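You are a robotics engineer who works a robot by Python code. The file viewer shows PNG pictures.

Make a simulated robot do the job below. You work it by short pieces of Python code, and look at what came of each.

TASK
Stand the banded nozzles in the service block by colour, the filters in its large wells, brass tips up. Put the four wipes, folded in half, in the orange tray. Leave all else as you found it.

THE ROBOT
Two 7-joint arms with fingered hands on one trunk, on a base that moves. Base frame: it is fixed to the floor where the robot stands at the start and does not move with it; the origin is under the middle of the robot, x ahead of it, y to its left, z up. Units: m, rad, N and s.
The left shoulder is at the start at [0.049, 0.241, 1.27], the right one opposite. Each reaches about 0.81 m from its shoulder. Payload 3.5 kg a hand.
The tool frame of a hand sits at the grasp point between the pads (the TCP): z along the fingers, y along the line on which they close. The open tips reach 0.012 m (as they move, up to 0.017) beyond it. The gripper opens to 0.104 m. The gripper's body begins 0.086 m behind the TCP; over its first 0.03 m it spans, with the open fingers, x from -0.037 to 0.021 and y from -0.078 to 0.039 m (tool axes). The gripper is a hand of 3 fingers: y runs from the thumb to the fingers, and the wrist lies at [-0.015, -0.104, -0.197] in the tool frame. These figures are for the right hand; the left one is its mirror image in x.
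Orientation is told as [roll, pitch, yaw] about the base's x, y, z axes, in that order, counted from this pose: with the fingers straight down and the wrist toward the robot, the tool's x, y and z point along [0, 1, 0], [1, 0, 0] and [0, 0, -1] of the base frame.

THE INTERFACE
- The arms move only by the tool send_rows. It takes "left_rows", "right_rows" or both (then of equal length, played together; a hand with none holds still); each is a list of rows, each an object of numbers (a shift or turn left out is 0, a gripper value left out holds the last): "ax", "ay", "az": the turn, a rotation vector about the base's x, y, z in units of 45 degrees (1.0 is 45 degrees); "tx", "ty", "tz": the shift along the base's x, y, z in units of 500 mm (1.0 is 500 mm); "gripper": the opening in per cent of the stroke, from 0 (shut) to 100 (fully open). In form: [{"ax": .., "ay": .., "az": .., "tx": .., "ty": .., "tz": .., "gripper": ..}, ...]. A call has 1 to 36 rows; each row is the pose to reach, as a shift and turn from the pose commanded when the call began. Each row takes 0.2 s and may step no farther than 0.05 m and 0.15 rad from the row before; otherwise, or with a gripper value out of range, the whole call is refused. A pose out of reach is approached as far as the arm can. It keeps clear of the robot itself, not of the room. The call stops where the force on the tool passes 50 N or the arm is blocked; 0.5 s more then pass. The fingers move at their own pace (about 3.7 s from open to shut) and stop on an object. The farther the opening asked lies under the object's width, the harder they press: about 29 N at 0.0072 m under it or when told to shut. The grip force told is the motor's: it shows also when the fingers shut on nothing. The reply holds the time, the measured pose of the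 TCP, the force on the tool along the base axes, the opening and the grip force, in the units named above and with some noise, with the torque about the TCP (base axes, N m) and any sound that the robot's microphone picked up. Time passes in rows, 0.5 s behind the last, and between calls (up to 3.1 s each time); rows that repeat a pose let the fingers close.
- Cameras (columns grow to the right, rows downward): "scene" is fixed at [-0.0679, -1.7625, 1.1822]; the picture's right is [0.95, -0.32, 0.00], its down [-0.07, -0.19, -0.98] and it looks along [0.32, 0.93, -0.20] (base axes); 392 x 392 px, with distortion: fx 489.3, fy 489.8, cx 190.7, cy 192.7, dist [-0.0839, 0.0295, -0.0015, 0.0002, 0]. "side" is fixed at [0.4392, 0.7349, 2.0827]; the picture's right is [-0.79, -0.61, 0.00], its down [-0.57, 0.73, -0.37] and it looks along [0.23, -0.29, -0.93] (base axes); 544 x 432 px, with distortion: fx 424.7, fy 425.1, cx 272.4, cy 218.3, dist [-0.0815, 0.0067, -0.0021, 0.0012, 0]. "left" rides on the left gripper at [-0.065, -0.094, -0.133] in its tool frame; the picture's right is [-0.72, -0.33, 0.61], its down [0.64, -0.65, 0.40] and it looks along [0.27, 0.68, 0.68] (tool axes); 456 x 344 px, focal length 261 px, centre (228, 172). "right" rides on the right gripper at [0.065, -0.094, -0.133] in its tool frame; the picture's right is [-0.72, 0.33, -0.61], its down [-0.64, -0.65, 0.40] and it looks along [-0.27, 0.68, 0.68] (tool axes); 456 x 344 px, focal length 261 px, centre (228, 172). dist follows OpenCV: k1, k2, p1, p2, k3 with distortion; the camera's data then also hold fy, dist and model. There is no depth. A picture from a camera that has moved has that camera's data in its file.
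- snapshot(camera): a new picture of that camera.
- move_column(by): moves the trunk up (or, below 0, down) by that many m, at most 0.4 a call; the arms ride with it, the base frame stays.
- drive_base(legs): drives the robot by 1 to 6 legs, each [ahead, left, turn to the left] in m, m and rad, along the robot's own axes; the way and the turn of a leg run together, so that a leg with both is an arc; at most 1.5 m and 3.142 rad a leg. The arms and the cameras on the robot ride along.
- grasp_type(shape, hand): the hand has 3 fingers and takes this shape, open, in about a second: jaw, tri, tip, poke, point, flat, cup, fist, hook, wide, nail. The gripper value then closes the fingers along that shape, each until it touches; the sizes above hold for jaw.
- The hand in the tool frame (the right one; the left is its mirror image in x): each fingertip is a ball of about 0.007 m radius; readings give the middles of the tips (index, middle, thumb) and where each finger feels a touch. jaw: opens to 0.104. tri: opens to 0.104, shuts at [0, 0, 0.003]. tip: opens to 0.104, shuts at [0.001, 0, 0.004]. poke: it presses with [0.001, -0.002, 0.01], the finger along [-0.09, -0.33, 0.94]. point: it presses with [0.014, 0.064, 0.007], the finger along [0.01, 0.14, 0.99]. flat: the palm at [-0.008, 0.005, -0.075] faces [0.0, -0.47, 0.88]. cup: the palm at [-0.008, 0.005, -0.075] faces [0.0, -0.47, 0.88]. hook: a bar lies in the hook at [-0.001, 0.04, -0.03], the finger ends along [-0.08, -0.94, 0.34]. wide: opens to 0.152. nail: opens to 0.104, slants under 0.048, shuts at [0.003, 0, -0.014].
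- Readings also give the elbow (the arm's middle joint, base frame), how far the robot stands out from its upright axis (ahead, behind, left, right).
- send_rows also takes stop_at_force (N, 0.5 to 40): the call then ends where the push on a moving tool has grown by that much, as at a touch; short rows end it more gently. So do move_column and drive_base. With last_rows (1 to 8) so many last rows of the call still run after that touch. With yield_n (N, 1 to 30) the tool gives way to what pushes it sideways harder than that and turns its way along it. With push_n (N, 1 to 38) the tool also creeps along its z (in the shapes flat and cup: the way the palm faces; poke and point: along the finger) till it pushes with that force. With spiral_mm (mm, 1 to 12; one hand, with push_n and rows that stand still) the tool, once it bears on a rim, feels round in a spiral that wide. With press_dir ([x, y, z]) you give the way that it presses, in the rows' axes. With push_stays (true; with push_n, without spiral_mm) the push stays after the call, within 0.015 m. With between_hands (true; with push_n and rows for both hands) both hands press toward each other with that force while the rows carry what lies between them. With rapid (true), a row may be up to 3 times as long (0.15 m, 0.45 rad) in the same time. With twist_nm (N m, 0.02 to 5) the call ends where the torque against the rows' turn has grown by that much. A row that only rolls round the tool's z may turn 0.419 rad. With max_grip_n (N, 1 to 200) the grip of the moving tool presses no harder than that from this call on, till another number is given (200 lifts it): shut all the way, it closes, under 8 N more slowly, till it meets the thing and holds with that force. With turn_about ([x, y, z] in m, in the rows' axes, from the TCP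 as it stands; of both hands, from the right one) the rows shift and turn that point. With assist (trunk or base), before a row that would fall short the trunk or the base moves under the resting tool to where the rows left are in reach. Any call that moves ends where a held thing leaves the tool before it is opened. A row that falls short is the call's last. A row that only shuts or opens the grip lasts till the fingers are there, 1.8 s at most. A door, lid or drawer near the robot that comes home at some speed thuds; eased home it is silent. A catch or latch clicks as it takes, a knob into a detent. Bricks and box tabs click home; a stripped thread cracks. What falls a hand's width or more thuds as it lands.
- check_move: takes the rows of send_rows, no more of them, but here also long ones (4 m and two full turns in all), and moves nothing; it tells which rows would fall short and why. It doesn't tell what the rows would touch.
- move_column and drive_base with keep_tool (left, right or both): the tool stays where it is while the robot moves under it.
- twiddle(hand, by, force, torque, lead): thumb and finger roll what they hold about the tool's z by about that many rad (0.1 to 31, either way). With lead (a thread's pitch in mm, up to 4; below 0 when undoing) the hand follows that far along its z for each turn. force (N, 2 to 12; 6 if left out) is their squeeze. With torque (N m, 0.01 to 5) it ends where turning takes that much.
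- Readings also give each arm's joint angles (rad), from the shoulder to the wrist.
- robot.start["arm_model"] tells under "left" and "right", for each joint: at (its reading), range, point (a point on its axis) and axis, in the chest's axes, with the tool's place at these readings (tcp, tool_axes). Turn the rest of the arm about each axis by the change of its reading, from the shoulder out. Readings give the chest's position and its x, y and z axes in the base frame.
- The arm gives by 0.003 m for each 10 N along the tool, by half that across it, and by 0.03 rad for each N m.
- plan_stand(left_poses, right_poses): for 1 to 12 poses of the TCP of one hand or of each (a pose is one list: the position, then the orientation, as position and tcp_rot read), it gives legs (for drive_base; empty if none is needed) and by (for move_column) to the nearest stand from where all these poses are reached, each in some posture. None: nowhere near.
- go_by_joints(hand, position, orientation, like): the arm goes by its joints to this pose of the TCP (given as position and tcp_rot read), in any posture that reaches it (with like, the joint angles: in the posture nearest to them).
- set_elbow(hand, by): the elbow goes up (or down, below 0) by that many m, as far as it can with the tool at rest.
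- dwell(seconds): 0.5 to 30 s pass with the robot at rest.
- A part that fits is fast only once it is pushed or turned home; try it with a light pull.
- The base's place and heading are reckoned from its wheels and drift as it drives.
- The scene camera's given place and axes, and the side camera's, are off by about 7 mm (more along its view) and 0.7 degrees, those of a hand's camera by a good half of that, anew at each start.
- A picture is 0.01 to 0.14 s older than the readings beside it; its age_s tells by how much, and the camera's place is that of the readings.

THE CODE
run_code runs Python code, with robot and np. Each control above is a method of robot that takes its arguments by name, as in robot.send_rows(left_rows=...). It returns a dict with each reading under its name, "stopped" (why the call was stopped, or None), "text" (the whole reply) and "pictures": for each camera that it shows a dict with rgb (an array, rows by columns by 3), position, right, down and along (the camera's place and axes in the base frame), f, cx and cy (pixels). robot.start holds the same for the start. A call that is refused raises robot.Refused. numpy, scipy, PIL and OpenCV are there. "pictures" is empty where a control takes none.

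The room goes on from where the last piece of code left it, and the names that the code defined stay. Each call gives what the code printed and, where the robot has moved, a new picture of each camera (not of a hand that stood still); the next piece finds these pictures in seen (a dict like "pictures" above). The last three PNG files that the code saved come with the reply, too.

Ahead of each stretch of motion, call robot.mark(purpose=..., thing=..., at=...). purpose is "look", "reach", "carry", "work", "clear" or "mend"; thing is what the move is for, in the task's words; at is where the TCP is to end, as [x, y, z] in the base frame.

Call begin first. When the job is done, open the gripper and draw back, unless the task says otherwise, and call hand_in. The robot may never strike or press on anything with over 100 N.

Request:
begin()

```text
The code runs in /workdir/runs/start0.
time: 0.0
left_position: [0.387, 0.2715, 0.9826]
left_tcp_rot: [0.0, 0.0, 0.0]
left_wrist_force: [0.0, 0.0, 0.0]
left_ft_torque: [0.0, 0.0, 0.0]
left_opening: 0.1038
left_finger_force: 0.1
left_shape: jaw
left_fingertips: [[-0.0058, 0.0578, 0.003], [0.0107, 0.0587, 0.0043], [-0.0006, -0.0586, 0.0021]]
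left_joint angles: [0.112, 0.522, -0.038, 2.438, 0.401, -1.728, 0.419]
left_elbow: [0.086, 0.39, 1.01]
right_position: [0.4666, -0.0769, 1.0433]
right_tcp_rot: [-0.002, -0.002, 0.0]
right_wrist_force: [0.0, 0.0, 0.0]
right_ft_torque: [0.0, 0.0, 0.0]
right_opening: 0.1035
right_finger_force: 0.1
right_shape: jaw
right_fingertips: [[0.0062, 0.0582, 0.003], [-0.011, 0.0592, 0.004], [-0.0004, -0.0592, 0.0017]]
right_joint angles: [1.311, 0.503, -1.302, 2.061, 0.698, -1.703, 1.375]
right_elbow: [0.313, -0.362, 1.185]
trunk travel left (down, up): [-0.366, 0.388]
robot x, y, heading: [-0.0006, -0.0002, 0.0]
stands out: [0.54, 0.24, 0.46, 0.43]
chest position: [0.029, 0.0, 1.2721]
chest axes: [[0.9967, 0.0, -0.0806], [0.0, 1.0, 0.0], [0.0806, 0.0, 0.9967]]
at 0 s; pictures: scene, right, left, side
```

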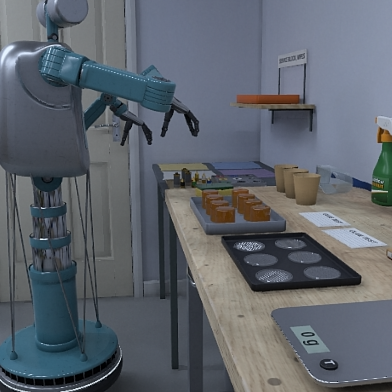

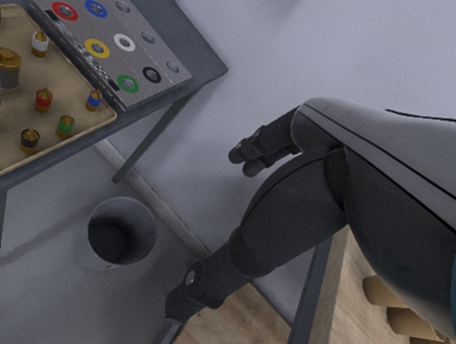

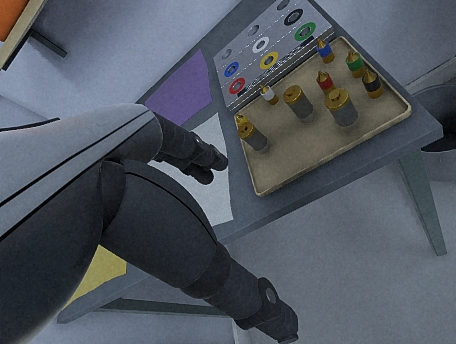

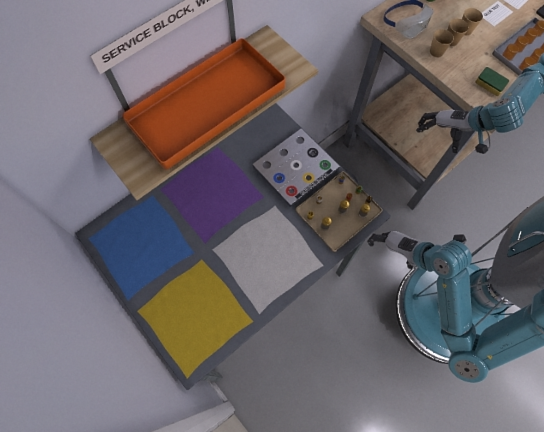

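```python
import numpy as np, cv2, json
from PIL import Image
print(robot.start.keys())
for k,v in robot.start['pictures'].items():
    print(k, {a:(b if a!='rgb' else b.shape) for a,b in v.items()})
print(json.dumps(robot.start['arm_model'], default=str))
def up(img, name, s=3, box=None):
    a=img
    if box: a=a[box[1]:box[3], box[0]:box[2]]
    a=cv2.resize(a,None,fx=s,fy=s,interpolation=cv2.INTER_CUBIC)
    Image.fromarray(a).save(name)
P=robot.start['pictures']
up(P['side']['rgb'],'side.png',3)
up(P['left']['rgb'],'left.png',3)
up(P['right']['rgb'],'right.png',3)
print([m for m in dir(robot) if not m.startswith('_')])
```

```text
dict_keys(['stopped', 'text', 'time', 'left_position', 'left_tcp_rot', 'left_wrist_force', 'left_ft_torque', 'left_opening', 'left_finger_force', 'left_shape', 'left_fingertips', 'left_joint angles', 'left_elbow', 'right_position', 'right_tcp_rot', 'right_wrist_force', 'right_ft_torque', 'right_opening', 'right_finger_force', 'right_shape', 'right_fingertips', 'right_joint angles', 'right_elbow', 'trunk travel left (down, up)', 'robot x, y, heading', 'stands out', 'chest position', 'chest axes', 'pictures', 'arm_model'])
scene {'position': array([-0.0679, -1.7625,  1.1822]), 'right': array([ 0.9459, -0.3245,  0.    ]), 'down': array([-0.0658, -0.1919, -0.9792]), 'along': array([ 0.3178,  0.9262, -0.2029]), 'f': 489.3, 'cx': 190.7, 'cy': 192.7, 'fy': 489.8, 'dist': array([-0.0839,  0.0295, -0.0015,  0.0002,  0.    ]), 'model': 'radial', 'age_s': 0.027, 'rgb': (392, 392, 3)}
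right {'position': array([ 0.372 , -0.0113,  1.1754]), 'right': array([ 0.329 , -0.7176,  0.6139]), 'down': array([-0.6515, -0.643 , -0.4025]), 'along': array([ 0.6835, -0.2675, -0.6791]), 'f': 261.0, 'cx': 228.0, 'cy': 172.0, 'age_s': 0.032, 'rgb': (344, 456, 3)}
left {'position': array([0.2929, 0.2072, 1.1158]), 'right': array([-0.3256, -0.7203, -0.6126]), 'down': array([-0.6554,  0.6389, -0.4029]), 'along': array([ 0.6816,  0.2703, -0.68  ]), 'f': 261.0, 'cx': 228.0, 'cy': 172.0, 'age_s': 0.027, 'rgb': (344, 456, 3)}
side {'position': array([0.4392, 0.7349, 2.0827]), 'right': array([-0.7894, -0.6139,  0.    ]), 'down': array([-0.5706,  0.7338, -0.3688]), 'along': array([ 0.2264, -0.2911, -0.9295]), 'f': 424.7, 'cx': 272.4, 'cy': 218.3, 'fy': 425.1, 'dist': array([-0.0815,  0.0067, -0.0021,  0.0012,  0.    ]), 'model': 'radial', 'age_s': 0.027, 'rgb': (432, 544, 3)}
{"left": {"at": [0.11222, 0.52203, -0.0384, 2.4377, 0.40055, -1.72857, 0.4187], "range": [[-1.15192, 2.96706], [-0.40143, 2.56563], [-2.56563, 2.56563], [0.03491, 2.51327], [-2.86234, 2.86234], [-2.00713, 2.00713], [-3.00197, 3.00197]], "point": [[0.02, 0.1735, 0.0], [0.02, 0.2405, 0.0], [0.0288, 0.2856, -0.0779], [0.0779, 0.3899, -0.2571], [0.1523, 0.3627, -0.2072], [0.2602, 0.2867, -0.0715], [0.2967, 0.2867, -0.1126]], "axis": [[0.0, -1.0, 0.0], [0.9937, 0.0, 0.1121], [-0.0971, -0.4986, 0.8614], [0.0177, -0.8662, -0.4994], [-0.5699, 0.4017, -0.7168], [-0.3041, -0.9135, -0.2701], [-0.6644, 0.0001, 0.7474]], "slides": [false, false, false, false, false, false, false], "tcp": [0.3802, 0.2715, -0.2597], "tool_axes": [[0.0002, 1.0, 0.0], [0.9967, -0.0002, 0.0808], [0.0808, 0.0, -0.9967]]}, "right": {"at": [1.31092, 0.503, -1.30254, 2.06211, 0.69883, -1.70396, 1.37445], "range": [[-1.15192, 2.96706], [-0.40143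, 2.56563], [-2.56563, 2.56563], [0.03491, 2.51327], [-2.86234, 2.86234], [-2.00713, 2.00713], [-3.00197, 3.00197]], "point": [[0.02, -0.1735, 0.0], [0.02, -0.2405, 0.0], [0.0966, -0.2841, -0.0204], [0.2902, -0.3616, -0.064], [0.3238, -0.2758, -0.0476], [0.3345, -0.0917, -0.0047], [0.371, -0.0918, -0.0458]], "axis": [[0.0, -1.0, 0.0], [-0.2569, 0.0, -0.9664], [0.8468, -0.482, -0.2251], [0.1243, -0.2322, 0.9647], [0.0566, 0.9723, 0.2267], [0.7325, -0.1948, 0.6523], [0.6649, -0.0011, -0.747]], "slides": [false, false, false, false, false, false, false], "tcp": [0.4547, -0.0768, -0.1928], "tool_axes": [[0.0006, 1.0, -0.001], [0.9967, -0.0005, 0.0815], [0.0815, -0.0011, -0.9967]]}}
['Refused', 'start']
at 0 s; pictures: side.png, left.png, right.png
```

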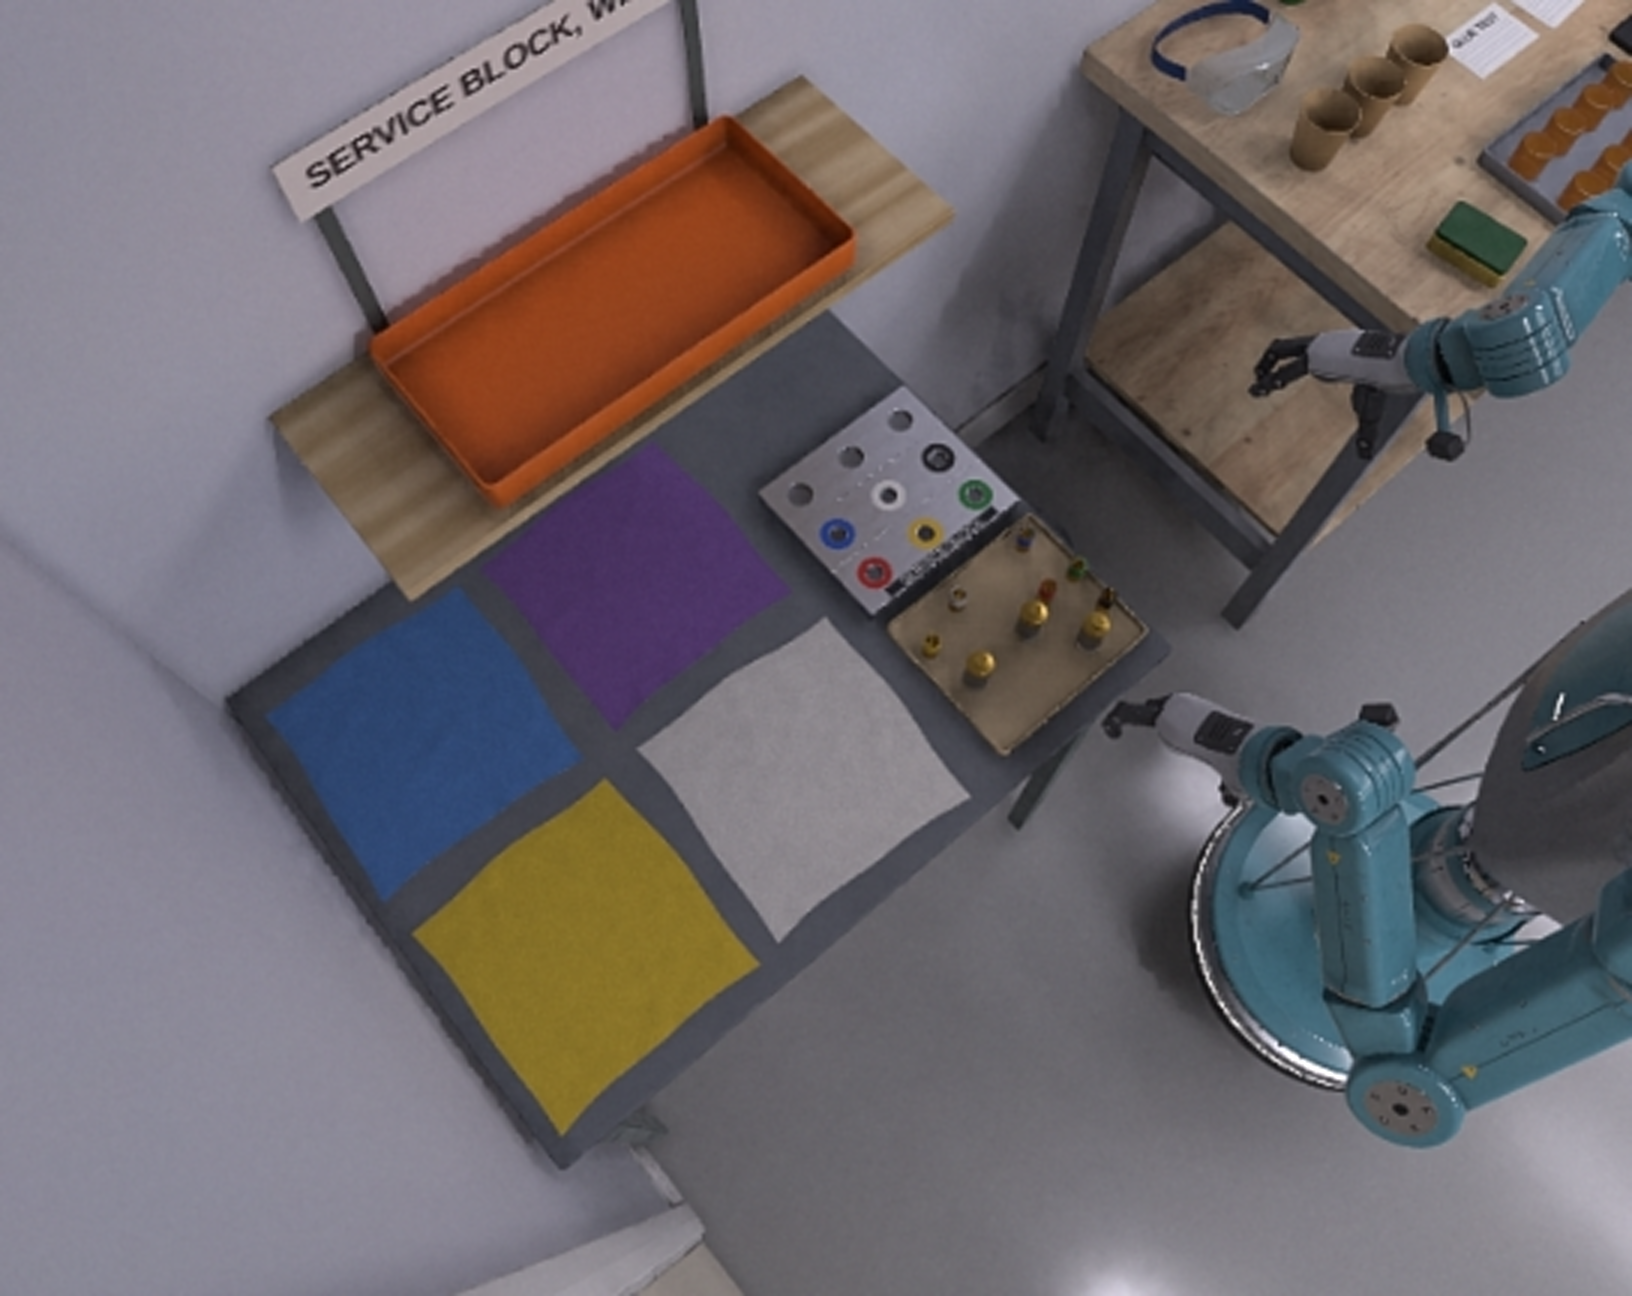

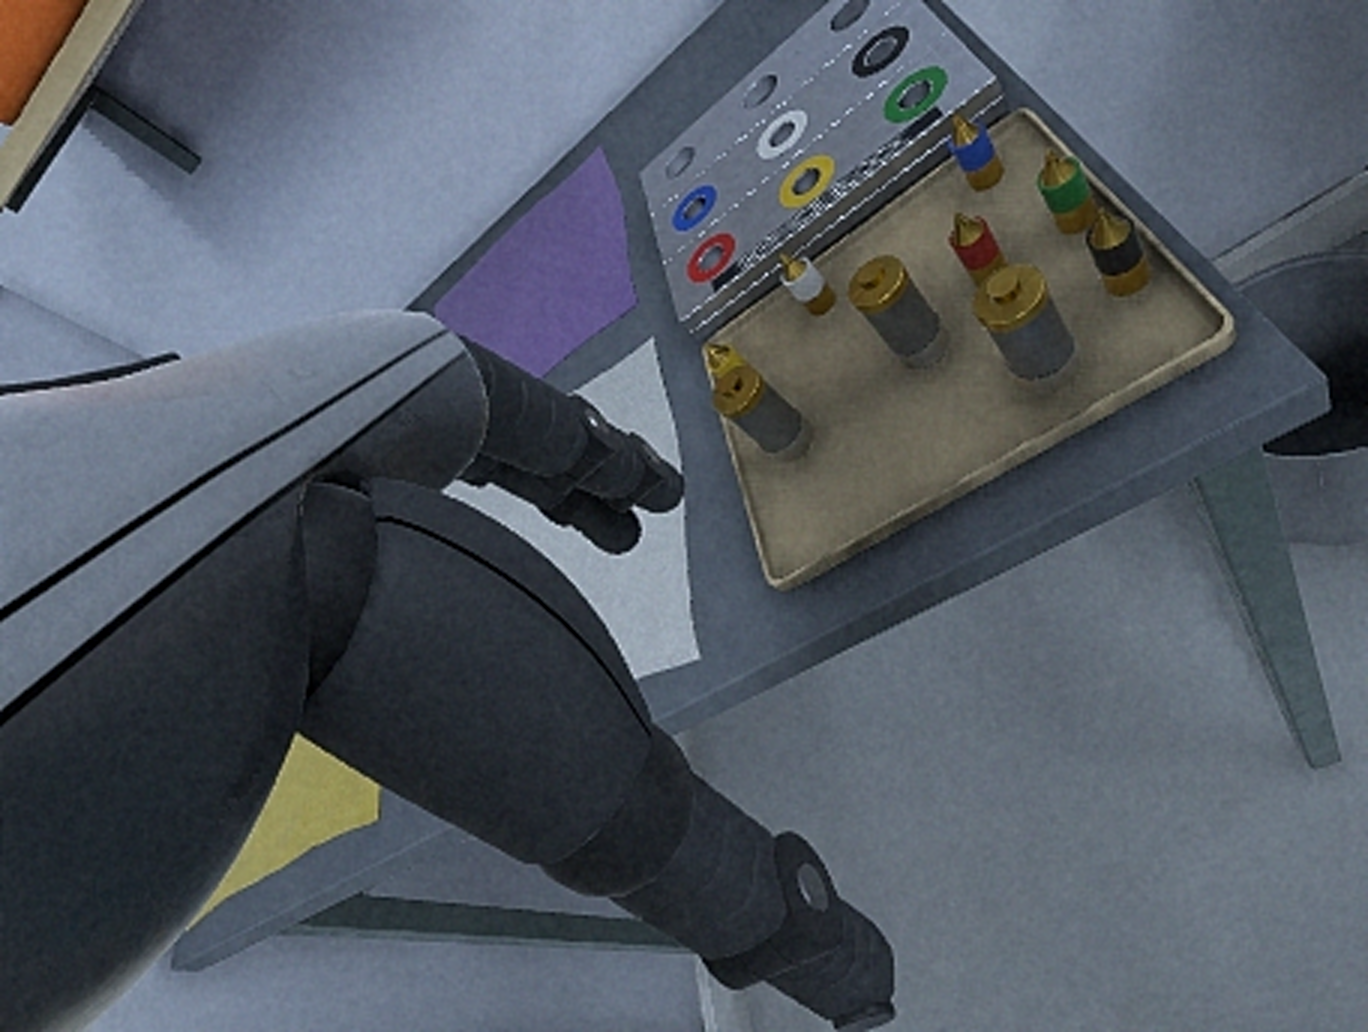

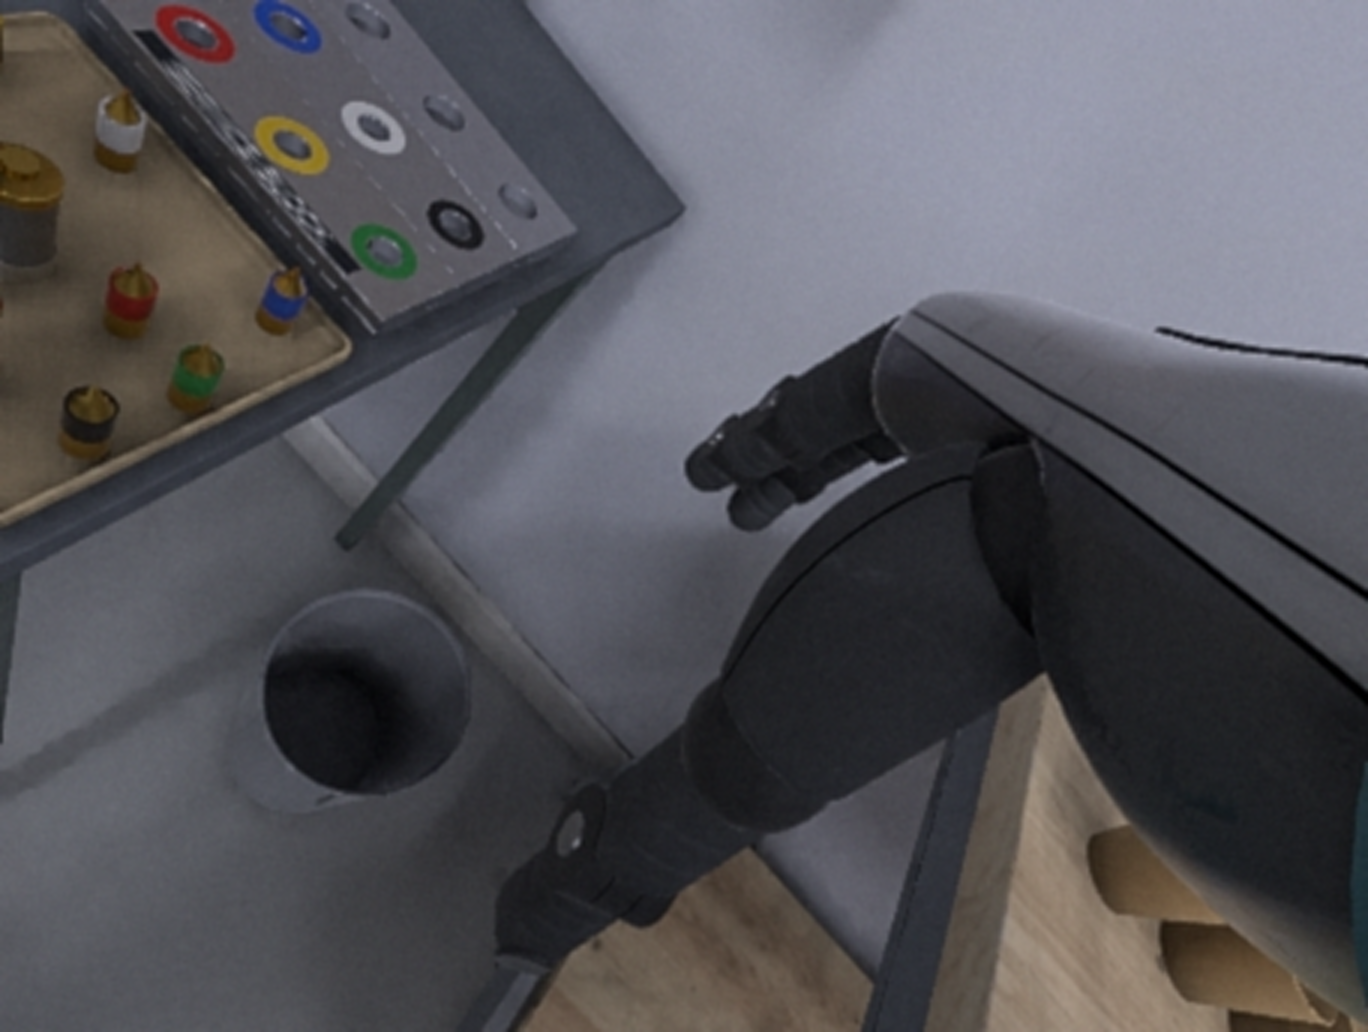

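```python
def avgsnap(cam,n=6):
    rs=[robot.snapshot(camera=cam) for i in range(n)]
    ps=[r['pictures'][cam] for r in rs]
    p=dict(ps[-1]); p['rgb']=np.clip(np.mean([q['rgb'].astype(float) for q in ps],0)+0.5,0,255).astype(np.uint8)
    return p
r=robot.snapshot(camera='left')
print(r['text'])
S0={c:avgsnap(c,4) for c in ['left','right','side','scene']}
up(S0['left']['rgb'],'left.png',6,(200,0,420,200))
up(S0['scene']['rgb'],'scene.png',6,(130,30,370,250))
up(S0['side']['rgb'],'side.png',9,(245,115,395,260))
```

```text
taken
at 0 s; pictures: left.png, scene.png, side.png
```

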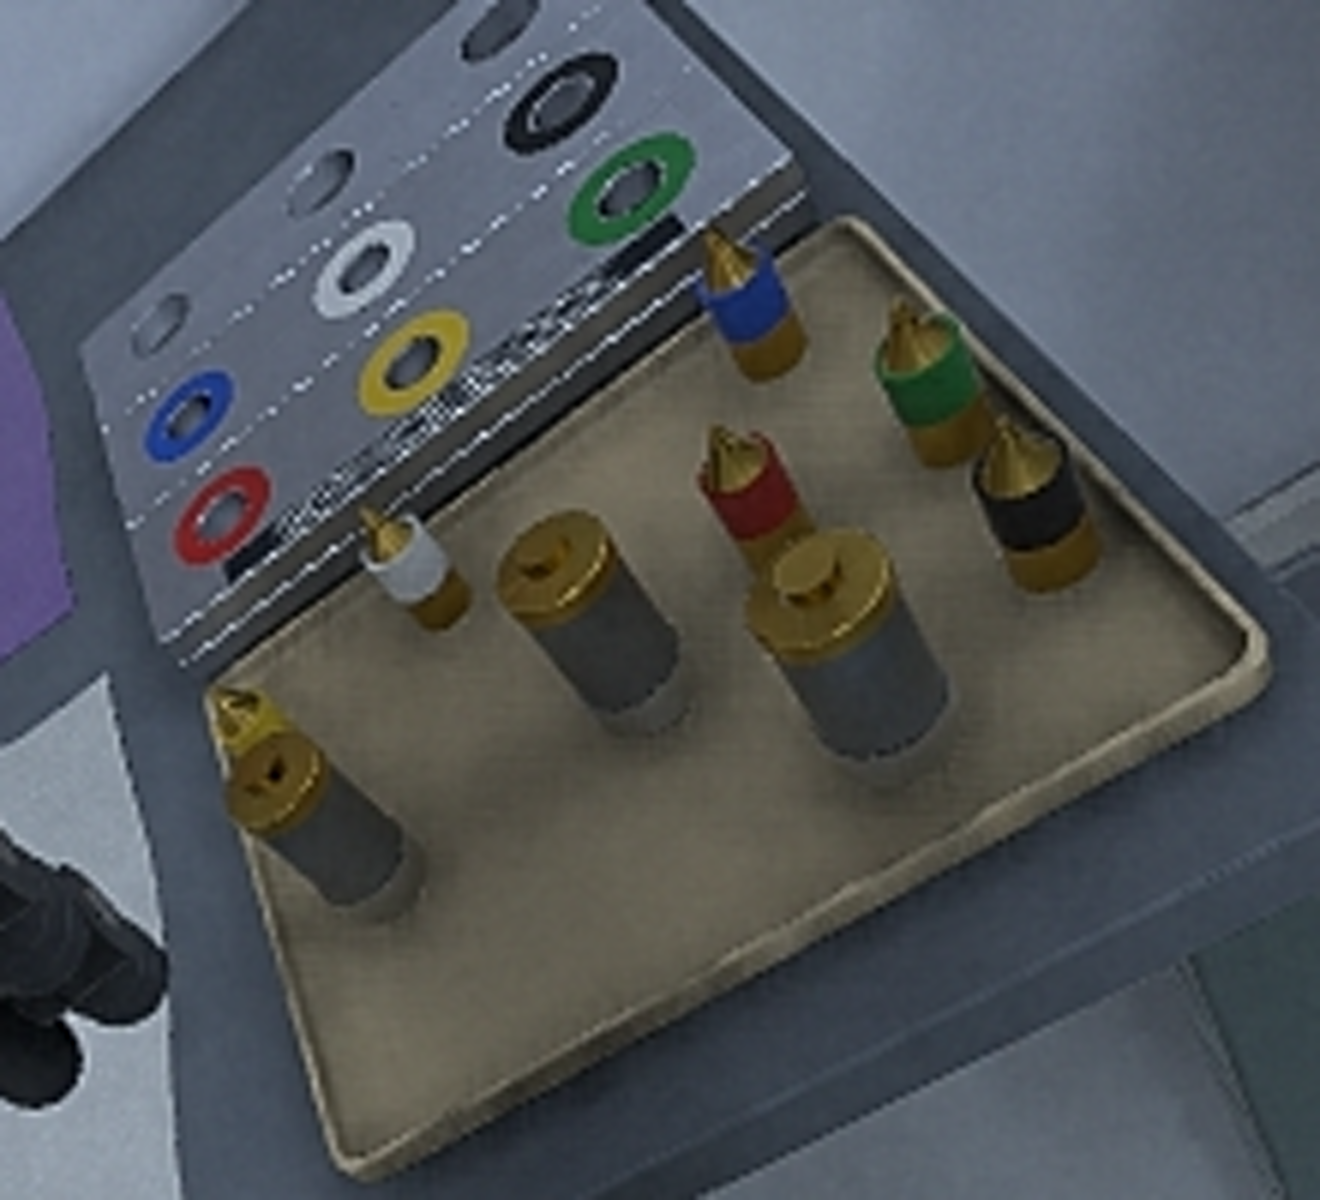

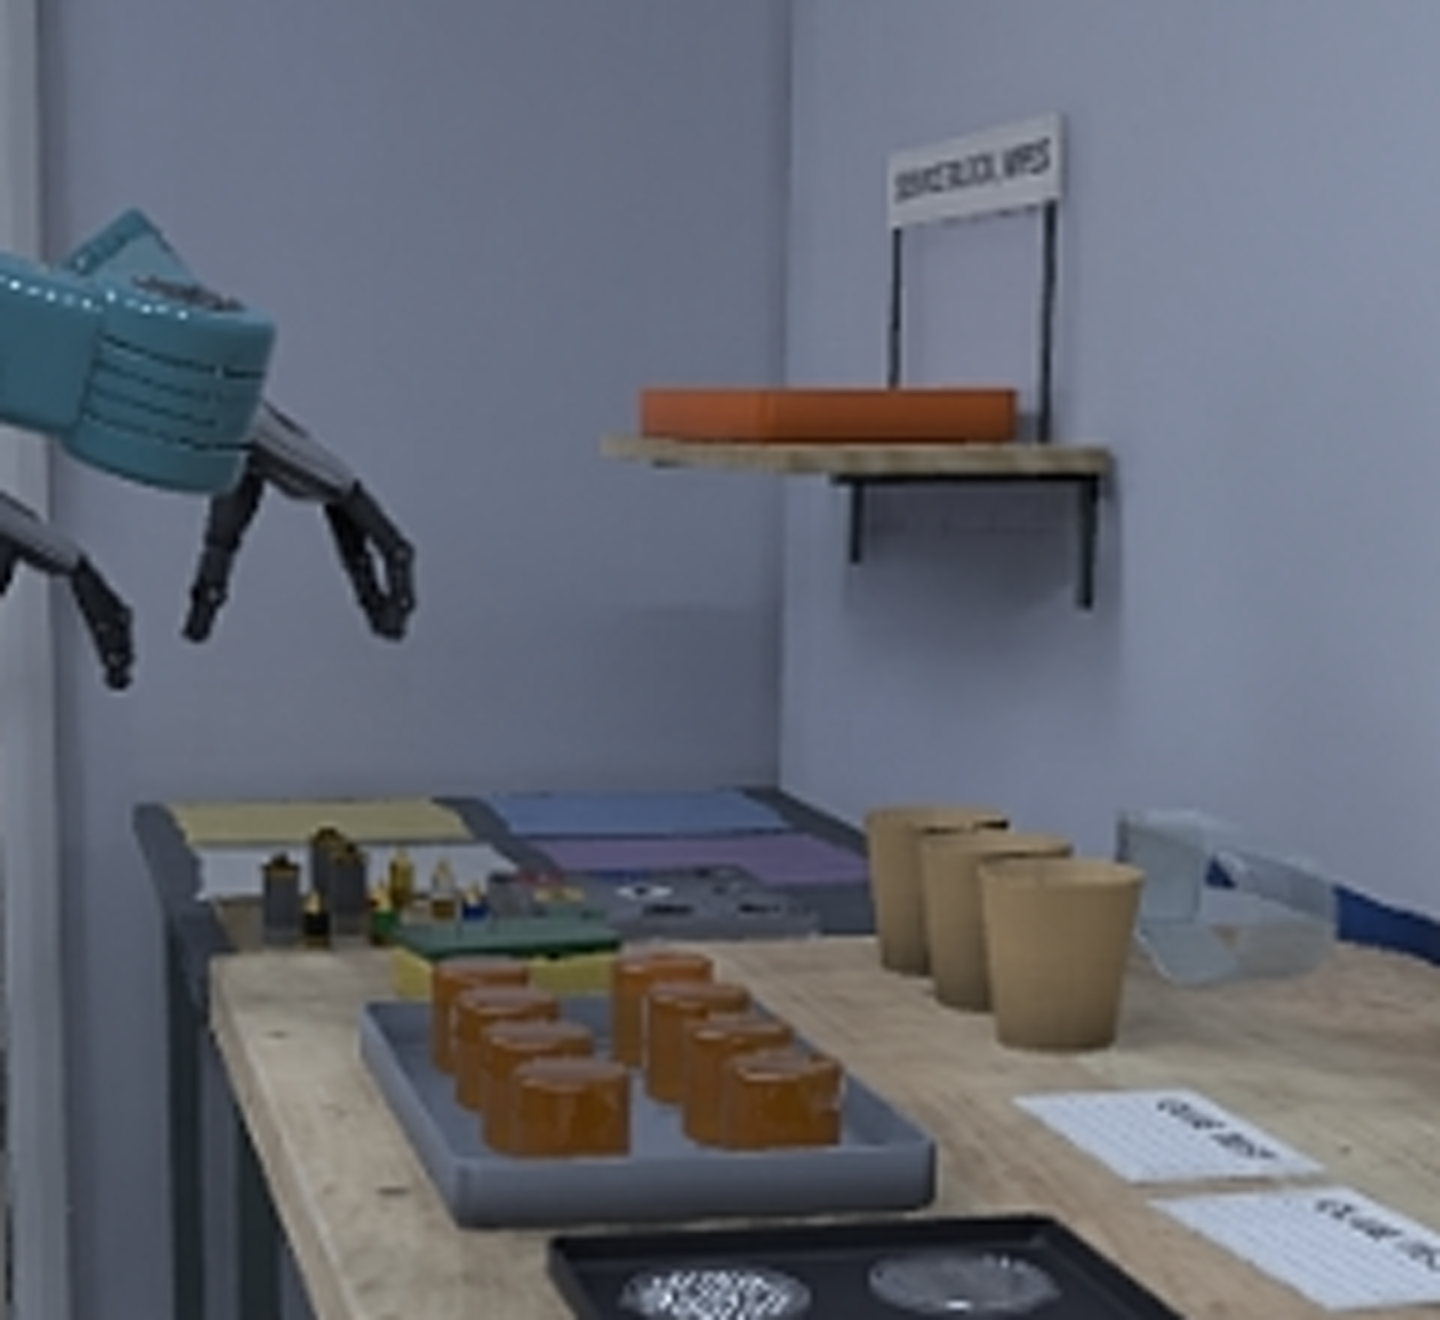

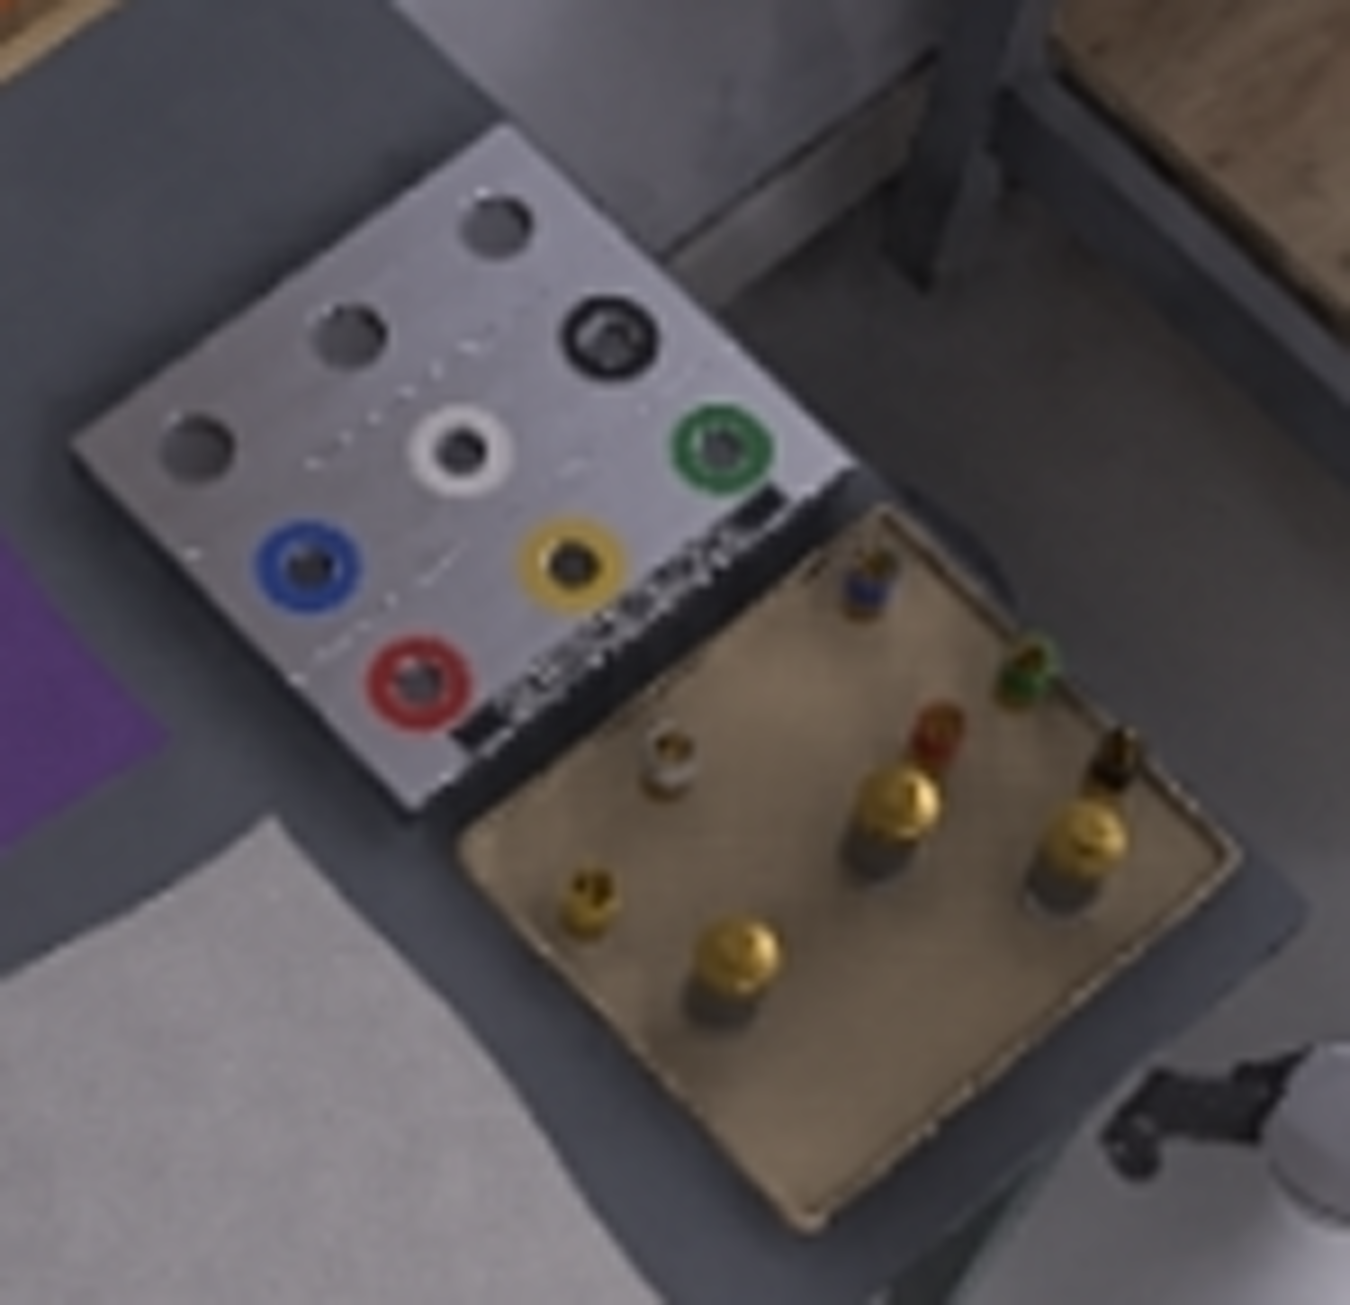

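```python
from scipy.spatial.transform import Rotation as Rot
from scipy.optimize import least_squares
def KD(p):
    K=np.array([[p['f'],0,p['cx']],[0,p.get('fy',p['f']),p['cy']],[0,0,1.]])
    return K, np.array(p.get('dist',np.zeros(5)),float)
def Rc(p): 
    R=np.array([p['right'],p['down'],p['along']]).T
    u,s,vt=np.linalg.svd(R); return u@vt
def ray(p,uv):
    K,D=KD(p)
    n=cv2.undistortPoints(np.array(uv,float).reshape(1,1,2),K,D).ravel()
    d=Rc(p)@np.array([n[0],n[1],1]); return np.array(p['position']),d/np.linalg.norm(d)
def proj(p,X):
    K,D=KD(p); X=np.atleast_2d(X)
    Y=(X-p['position'])@Rc(p)
    return cv2.projectPoints(Y.reshape(-1,1,3),np.zeros(3),np.zeros(3),K,D)[0].reshape(-1,2)
def onz(p,uv,z):
    o,d=ray(p,uv); return o+d*(z-o[2])/d[2]
def tri(obs):
    A=np.zeros((3,3));b=np.zeros(3)
    for p,uv in obs:
        o,d=ray(p,uv); M=np.eye(3)-np.outer(d,d); A+=M;b+=M@o
    X=np.linalg.solve(A,b)
    return X,[np.round(proj(p,X)[0]-uv,1) for p,uv in obs]
np.set_printoptions(precision=4,suppress=True,linewidth=160)
L=lambda x,y:(200+x/6-.5,y/6-.5)
Sd=lambda x,y:(245+x/9-.5,115+y/9-.5)
R3=lambda x,y:(x/3-.5,y/3-.5)
feat={'red':(L(222,516),Sd(419,683),R3(195,33)),'yellow':(L(414,364),Sd(572,565),R3(292,145)),'green':(L(632,189),Sd(722,448),R3(383,251)),
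'blue':(L(189,416),Sd(308,567),R3(287,26)),'white':(L(364,269),Sd(461,450),R3(373,128)),'black':(L(561,104),Sd(610,338),R3(455,223)),
'w1':(L(160,325),Sd(198,448),R3(368,20)),'w2':(L(321,183),Sd(350,335),R3(443,112)),'w3':(L(499,28),Sd(497,226),R3(518,201))}
for k,(a,b,c) in feat.items():
    print(k,*tri([(S0['left'],a),(S0['side'],b),(S0['right'],c)]), '|',tri([(S0['left'],a),(S0['right'],c)])[0])
tips={'nblue':(L(714,233),R3(297,269)),'ngreen':(L(900,301),R3(205,347)),'nblack':(L(1004,420),R3(92,388)),'nred':(L(720,428),R3(138,265)),'nwhite':(L(366,511),R3(127,94))}
for k,(a,c) in tips.items(): print(k,*tri([(S0['left'],a),(S0['right'],c)]))
```

```text
red [0.7513 0.2297 0.8272] [array([-2.8,  0.4]), array([0.9, 1.6]), array([5., 3.])] | [0.7318 0.2255 0.839 ]
yellow [0.7362 0.1565 0.827 ] [array([-3.3,  0.6]), array([0.9, 1.4]), array([4.2, 2.8])] | [0.7178 0.155  0.8387]
green [0.7203 0.0833 0.8281] [array([-4.1,  1. ]), array([0.9, 1.4]), array([4. , 2.8])] | [0.7013 0.0847 0.8408]
blue [0.8116 0.2176 0.8271] [array([-2.8,  0.7]), array([0.8, 1.7]), array([4.8, 2.9])] | [0.7869 0.2132 0.8406]
white [0.7965 0.1442 0.8272] [array([-3.1,  0.8]), array([0.8, 1.6]), array([4.3, 2.6])] | [0.773  0.1432 0.8404]
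black [0.7807 0.0717 0.8283] [array([-4. ,  0.9]), array([0.7, 1.5]), array([3.7, 2.9])] | [0.7577 0.0738 0.8418]
w1 [0.8739 0.2042 0.8276] [array([-2.8,  0.6]), array([0.7, 1.8]), array([4.3, 2.9])] | [0.8454 0.2003 0.8415]
w2 [0.8583 0.1314 0.8281] [array([-3.2,  0.9]), array([0.7, 1.8]), array([4.2, 2.8])] | [0.8285 0.1309 0.8432]
w3 [0.8438 0.0587 0.8278] [array([-3.6,  0.8]), array([0.6, 1.6]), array([3.4, 2.7])] | [0.817  0.0617 0.8419]
nblue [0.6342 0.0937 0.8613] [array([-2.5, -1.1]), array([-0.8,  2.7])]
ngreen [0.5707 0.0883 0.8618] [array([-2.2, -0.8]), array([-0.7,  2.3])]
nblack [0.5268 0.0985 0.8612] [array([-2.7, -1. ]), array([-1. ,  2.7])]
nred [0.5816 0.1284 0.8606] [array([-2.5, -1.1]), array([-0.8,  2.8])]
nwhite [0.6502 0.1943 0.8602] [array([-1.3, -0.6]), array([-0.3,  1.7])]
at 0 s; pictures: none, as the robot has not moved
```

```python
S3=lambda x,y:(x/3-.5,y/3-.5)
Sc=lambda x,y:(130+x/6-.5,30+y/6-.5)
sd,sc,lf,rt=S0['side'],S0['scene'],S0['left'],S0['right']
print('table corner near right',*tri([(sd,S3(1170,650)),(lf,S3(1327,378))]))
print('table corner near left',*tri([(sd,S3(562,1168)),(lf,S3(172,965)),(sc,Sc(135,805))]))
print('table corner far left',*tri([(sd,S3(226,700)),(sc,Sc(778,788))]))
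print('table corner far right',*tri([(sd,S3(828,311)),(rt,S3(684,207))]))
print('white c',*tri([(sd,S3(827,618)),(lf,S3(654,338))]))
print('white c',*tri([(sd,S3(970,797)),(lf,S3(699,658))]))
print('purple c',*tri([(sd,S3(790,592)),(lf,S3(637,303))]))
print('purple c',*tri([(sd,S3(655,443)),(lf,S3(603,147))]))
print('yellow c',*tri([(sd,S3(760,965)),(lf,S3(378,820))]))
print('shelf near right',*tri([(sd,S3(955,212)),(sc,Sc(812,452))]))
print('shelf near left',*tri([(sd,S3(412,601)),(sc,Sc(601,437))]))
print('shelf far right',*tri([(sd,S3(803,75)),(sc,Sc(1110,452))]))
print('tray near right',*tri([(sd,S3(855,235)),(sc,Sc(770,391))]))
print('tray near left',*tri([(sd,S3(493,492)),(sc,Sc(641,391))]))
print('tray far right',*tri([(sd,S3(728,116)),(sc,Sc(1016,391))]))
print('sign left top',*tri([(sd,S3(272,168)),(sc,Sc(889,155))]))
W={'white':[(827,618),(970,797),(778,942),(637,748)],'purple':[(655,443),(790,592),(617,730),(483,567)],'yellow':[(606,778),(760,965),(562,1136),(413,934)],'blue':[(459,589),(582,760),(386,902),(267,713)]}
for k,v in W.items():
    print(k,[onz(sd,S3(*q),0.80)[:2] for q in v])
```

```text
table corner near right [0.4544 0.0774 0.7762] [array([ 0.3, -0.7]), array([-1.4,  2.1])]
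table corner near left [0.6198 0.9005 0.7891] [array([0.6, 2.1]), array([ 3.7, -0.5]), array([ 0.9, -1.3])]
table corner far left [1.2288 0.7729 0.7901] [array([1. , 1.7]), array([ 1. , -0.5])]
table corner far right [ 1.0111 -0.0186  0.8216] [array([ 0. , -0.1]), array([-0.2, -0. ])]
white c [0.7721 0.2925 0.7975] [array([-0.1,  0.5]), array([ 0.1, -0.7])]
white c [0.5291 0.3617 0.7966] [array([0.2, 0.9]), array([ 0.1, -1.7])]
purple c [0.8248 0.2911 0.7952] [array([-0. ,  0.2]), array([ 0.1, -0.2])]
purple c [1.0675 0.2392 0.7957] [array([-0.1,  0.3]), array([ 0.1, -0.5])]
yellow c [0.5921 0.6312 0.7996] [array([0.5, 1.2]), array([ 0.2, -1.9])]
shelf near right [0.8474 0.0014 1.13  ] [array([-0.1, -0.4]), array([-0.2,  0.2])]
shelf near left [0.9624 0.6059 1.1292] [array([0.8, 1.6]), array([ 0.7, -0.4])]
shelf far right [ 1.0581 -0.0373  1.1349] [array([0.5, 2. ]), array([ 1.1, -1. ])]
tray near right [0.8782 0.1153 1.1726] [array([0.6, 1.8]), array([ 1. , -0.7])]
tray near left [0.9541 0.5016 1.1701] [array([1.1, 2.2]), array([ 1. , -0.6])]
tray far right [1.0545 0.0792 1.1747] [array([0.6, 2.3]), array([ 1.1, -1. ])]
sign left top [1.1572 0.4591 1.3665] [array([1.5, 4. ]), array([ 1.2, -1.3])]
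white [array([0.7722, 0.2919]), array([0.5309, 0.3607]), array([0.5954, 0.6005]), array([0.8392, 0.5331])]
purple [array([1.0659, 0.2395]), array([0.8236, 0.2923]), array([0.8691, 0.5311]), array([1.1149, 0.4795])]
yellow [array([0.8434, 0.5781]), array([0.5953, 0.6294]), array([0.6426, 0.8738]), array([0.89  , 0.8231])]
blue [array([1.1176, 0.5158]), array([0.8764, 0.579 ]), array([0.9346, 0.817 ]), array([1.1824, 0.7524])]
at 0 s; pictures: none, as the robot has not moved
```

```python
th=-0.197
U=np.array([np.cos(th),np.sin(th),0]);V=np.array([-np.sin(th),np.cos(th),0])
def uv(X): X=np.array(X,float); X=np.r_[X,np.zeros(3-len(X))]; return np.array([X@U,X@V,X[2]])
def xy(u,v,z=0): return u*U+v*V+np.array([0,0,z])
for n,q in dict(nr=(1170,650),nl=(562,1168),fl=(226,700),fr=(828,311)).items(): print('table',n,uv(onz(sd,S3(*q),0.795)))
for k,v in W.items(): print(k,[uv(onz(sd,S3(*q),0.797))[:2] for q in v])
for q in [(955,212),(412,601),(803,75),(268,418)]: print('shelf',uv(onz(sd,S3(*q),1.13)))
for q in [(855,235),(493,492),(728,116),(370,345)]: print('tray',uv(onz(sd,S3(*q),1.172)))
for k,(a,b,c) in feat.items(): print(k,uv(onz(sd,b,0.828)))
print('bench far corner',*tri([(sd,S3(1085,52)),(sc,Sc(1335,940))]))
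print('bench near corner',*tri([(sd,S3(1415,322)),(sc,Sc(212,958))]))
for n,q in dict(benchleg=(1238,628),benchleg2=(1045,440),tleg=(1018,826),tleg2=(640,1130),door=(700,1230),door2=(745,1295)).items(): print(n,onz(sd,S3(*q),0),uv(onz(sd,S3(*q),0)))
ps=[[0.53,0.1,0.825],[0.5,0.16,0.84],[0.58,0.27,0.84],[0.874,0.204,0.86],[0.844,0.059,0.86],[0.72,0.083,0.85]]
for hand in ['left','right']:
  for yaw in [0,-0.2,-0.6,0.5]:
    r=robot.plan_stand(**{hand+'_poses':[p+[0,0,yaw] for p in ps]}); print(hand,yaw,r['text'])
```

```text
table nr [0.4273 0.1767 0.795 ]
table nl [0.4366 1.0012 0.795 ]
table fl [1.0582 0.9971 0.795 ]
table fr [1.0098 0.1669 0.795 ]
white [array([0.7011, 0.4365]), array([0.4504, 0.4569]), array([0.4667, 0.7052]), array([0.7197, 0.6868])]
purple [array([1.0001, 0.4427]), array([0.7516, 0.447 ]), array([0.7494, 0.6906]), array([1.0012, 0.6882])]
yellow [array([0.715 , 0.7319]), array([0.461 , 0.7335]), array([0.4596, 0.9831]), array([0.7127, 0.9818])]
blue [array([0.9967, 0.7244]), array([0.7472, 0.7392]), array([0.7577, 0.9845]), array([1.014 , 0.9696])]
shelf [0.8295 0.1679 1.13  ]
shelf [0.8297 0.7817 1.13  ]
shelf [1.0558 0.1631 1.13  ]
shelf [1.0638 0.7809 1.13  ]
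tray [0.8448 0.2817 1.172 ]
tray [0.8431 0.6774 1.172 ]
tray [1.0286 0.2785 1.172 ]
tray [1.0333 0.6752 1.172 ]
red [0.6977 0.371  0.828 ]
yellow [0.6966 0.2966 0.828 ]
green [0.696  0.2212 0.828 ]
blue [0.7594 0.3705 0.828 ]
white [0.7589 0.2954 0.828 ]
black [0.7577 0.2208 0.828 ]
w1 [0.8235 0.3689 0.828 ]
w2 [0.8228 0.2942 0.828 ]
w3 [0.822 0.22  0.828]
bench far corner [ 0.9476 -0.4706  0.8951] [array([1.3, 5.5]), array([ 5. , -3.9])]
bench near corner [ 0.3887 -0.3532  0.8994] [array([10.5, 12.7]), array([17.6, -4.1])]
benchleg [ 0.3879 -0.4202  0.    ] [ 0.4626 -0.3362  0.    ]
benchleg2 [ 0.8785 -0.5276  0.    ] [ 0.9648 -0.3454  0.    ]
tleg [0.4952 0.119  0.    ] [0.4623 0.2136 0.    ]
tleg2 [0.6801 0.8778 0.    ] [0.4952 0.9939 0.    ]
door [0.5142 0.9328 0.    ] [0.3216 1.0154 0.    ]
door2 [0.4028 0.9623 0.    ] [0.2067 1.0226 0.    ]
left 0 legs: [[0.3, -0.15, 0.0]]
by: 0.0
left -0.2 legs: [[0.3, -0.15, 0.0], [0.0, 0.0, -0.262]]
by: 0.0
left -0.6 legs: [[0.225, 0.0, 0.0], [0.0, 0.0, -0.524]]
by: 0.0
left 0.5 legs: [[0.3, -0.15, 0.0]]
by: 0.0
right 0 legs: [[0.3, 0.375, 0.0]]
by: 0.0
right -0.2 legs: [[0.3, 0.375, 0.0]]
by: 0.0
right -0.6 legs: [[0.3, 0.45, 0.0]]
by: 0.0
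right 0.5 legs: [[0.225, 0.225, 0.0], [0.0, 0.0, 0.524]]
by: 0.0
at 0 s; pictures: scene, side
```

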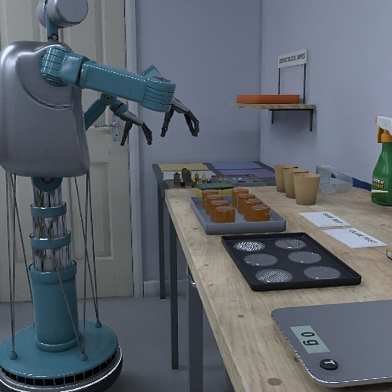

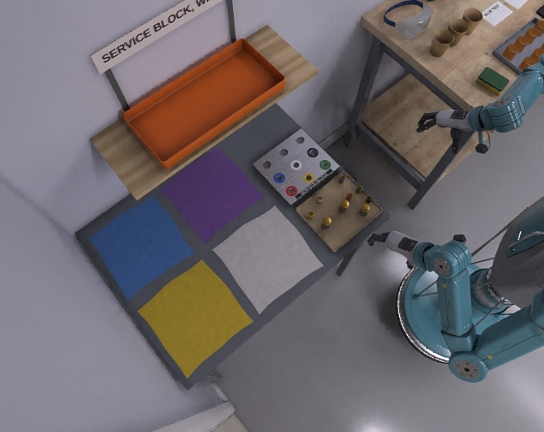

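```python
AM=robot.start['arm_model']
def rodr(a,t):
    a=np.array(a,float);a=a/np.linalg.norm(a)
    K=np.array([[0,-a[2],a[1]],[a[2],0,-a[0]],[-a[1],a[0],0]])
    return np.eye(3)+np.sin(t)*K+(1-np.cos(t))*K@K
def fk(h,q):
    m=AM[h];R=np.eye(3);t=np.zeros(3);pts=[];axs=[]
    for i in range(7):
        p=np.array(m['point'][i]);a=np.array(m['axis'][i])
        pts.append(R@p+t);axs.append(R@a)
        Ri=rodr(a,q[i]-m['at'][i]); t=R@(p-Ri@p)+t; R=R@Ri
    return R@np.array(m['tcp'])+t, R@np.array(m['tool_axes']).T, np.array(pts), np.array(axs)
R0=np.array([[0,1,0],[1,0,0],[0,0,-1.]]).T
def Rtool(rpy): return Rot.from_euler('xyz',rpy).as_matrix()@R0
def rpy_of(R): return Rot.from_matrix(R@R0.T).as_euler('xyz')
def ik(h,p,R,q0,iters=60,margin=0.03):
    m=AM[h];lo=np.array(m['range'])[:,0]+margin;hi=np.array(m['range'])[:,1]-margin
    q=np.clip(np.array(q0,float),lo,hi)
    for it in range(iters):
        x,Rx,pts,axs=fk(h,q)
        e=np.r_[p-x,0.3*Rot.from_matrix(R@Rx.T).as_rotvec()]
        if np.linalg.norm(e)<2e-4: break
        J=np.vstack([np.cross(axs,x-pts).T,0.3*axs.T])
        free=np.ones(7,bool)
        for k in range(3):
            Jf=J*free
            dq=Jf.T@np.linalg.solve(Jf@Jf.T+1e-4*np.eye(6),e)
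            bad=((q<=lo+1e-6)&(dq<0))|((q>=hi-1e-6)&(dq>0))
            if not bad.any(): break
            free&=~bad
        n=np.abs(dq).max()
        if n>0.3: dq*=0.3/n
        q=np.clip(q+dq,lo,hi)
    return q,np.linalg.norm(e)
def chest_at(u0,v0,head,dz=0,pitch=0.0807,fx=0.029):
    Rz=rodr([0,0,1],th+head)
    return xy(u0,v0)+Rz@np.array([fx,0,1.272+dz]), Rz@rodr([0,1,0],pitch)
def tryp(h,ch,p,rpy,q0=None):
    c,Rc_=ch
    q,e=ik(h,Rc_.T@(p-c),Rc_.T@Rtool(rpy),q0 if q0 is not None else AM[h]['at'])
    pts=fk(h,q)[2]@Rc_.T+c
    return q,e,pts
for dz in [0,-0.1,-0.2]:
  for yaw in [0,0.4,0.8]:
    ch=chest_at(0.2,0.5,0,dz)
    s=''
    for u in np.arange(0.44,1.0,0.04):
        q,e,pts=tryp('right',ch,xy(u,0.29,0.83),[0,0,th+yaw]); s+=' %.2f'%u if e<1e-3 else '  -- '
    print(dz,yaw,s)
r=robot.check_move(right_rows=[dict(tx=0.2,tz=-0.4,ty=-0.3)]);print(r['text'])
r=robot.check_move(right_rows=[dict(tx=0.5,tz=-0.4,ty=-0.3)]);print(r['text'])
```

```text
0 0  0.44 0.48 0.52 0.56 0.60 0.64 0.68 0.72 0.76 0.80 0.84 0.88  --   --   -- 
0 0.4  0.44 0.48 0.52 0.56 0.60 0.64 0.68 0.72 0.76 0.80 0.84  --   --   --   -- 
0 0.8  0.44 0.48 0.52 0.56 0.60 0.64 0.68 0.72 0.76 0.80  --   --   --   --   -- 
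-0.1 0   --   --   --  0.56 0.60 0.64 0.68 0.72 0.76 0.80 0.84 0.88  --   --   -- 
-0.1 0.4   --   --   --  0.56 0.60 0.64 0.68 0.72 0.76 0.80 0.84 0.88  --   --   -- 
-0.1 0.8   --   --  0.52 0.56 0.60 0.64 0.68 0.72 0.76 0.80 0.84  --   --   --   -- 
-0.2 0   --   --   --   --  0.60 0.64 0.68 0.72 0.76 0.80 0.84 0.88 0.92  --   -- 
-0.2 0.4   --   --   --   --  0.60 0.64 0.68 0.72 0.76 0.80 0.84 0.88 0.92  --   -- 
-0.2 0.8   --   --   --  0.56 0.60 0.64 0.68 0.72 0.76 0.80 0.84 0.88  --   --   -- 
every row is in reach
right fingertips at the last pose, as now bent (base frame): [[0.625, -0.221, 0.84], [0.626, -0.238, 0.839], [0.508, -0.227, 0.841]]
right hand would fall short: row 1 (row 1: the arm is stretched; short by 0.029 m and 0.0 rad; the last pose is in reach with the trunk moved by -0.15 m; with assist the robot looks for a place from which the rows are in reach)
right fingertips at the last pose, as now bent (base frame): [[0.775, -0.221, 0.84], [0.776, -0.238, 0.839], [0.658, -0.227, 0.841]]
at 0 s; pictures: scene, side
```

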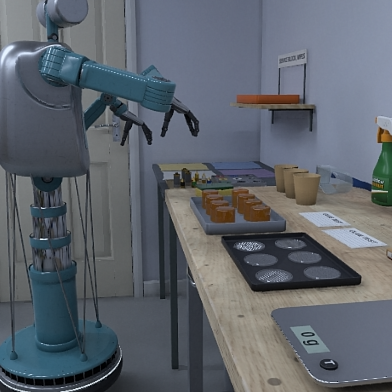

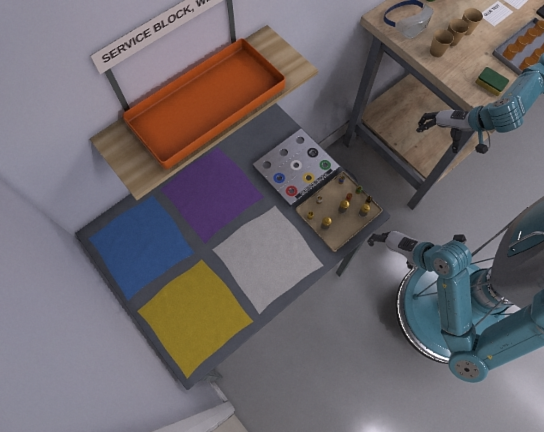

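```python
up(sc['rgb'],'scene.png',8,(60,40,200,200))
up(sd['rgb'],'side.png',5,(130,330,330,432))
def onplane(p,px,n,d):
    o,r=ray(p,px); return o+r*(d-o@n)/(r@n)
for px in [(118,118),(118,135),(100,125),(127,305),(137,300),(80,300),(160,297)]:
    print(px,uv(onplane(sc,px,V,1.02)),uv(onz(sc,px,0)))
```

```text
(118, 118) [0.2424 1.02   1.0386] [-0.0175 20.9872  0.    ]
(118, 135) [0.2399 1.02   0.9445] [ 0.0869 11.9945  0.    ]
(100, 125) [0.1423 1.02   1.0012] [-0.61  16.294  0.   ]
(127, 305) [ 0.2614  1.02   -0.0761] [0.2625 0.853  0.    ]
(137, 300) [ 0.3224  1.02   -0.0469] [0.3207 0.9147 0.    ]
(80, 300) [-0.0159  1.02   -0.0291] [-0.0088  0.9536  0.    ]
(160, 297) [ 0.4616  1.02   -0.035 ] [0.4563 0.9405 0.    ]
at 0 s; pictures: scene.png, side.png
```

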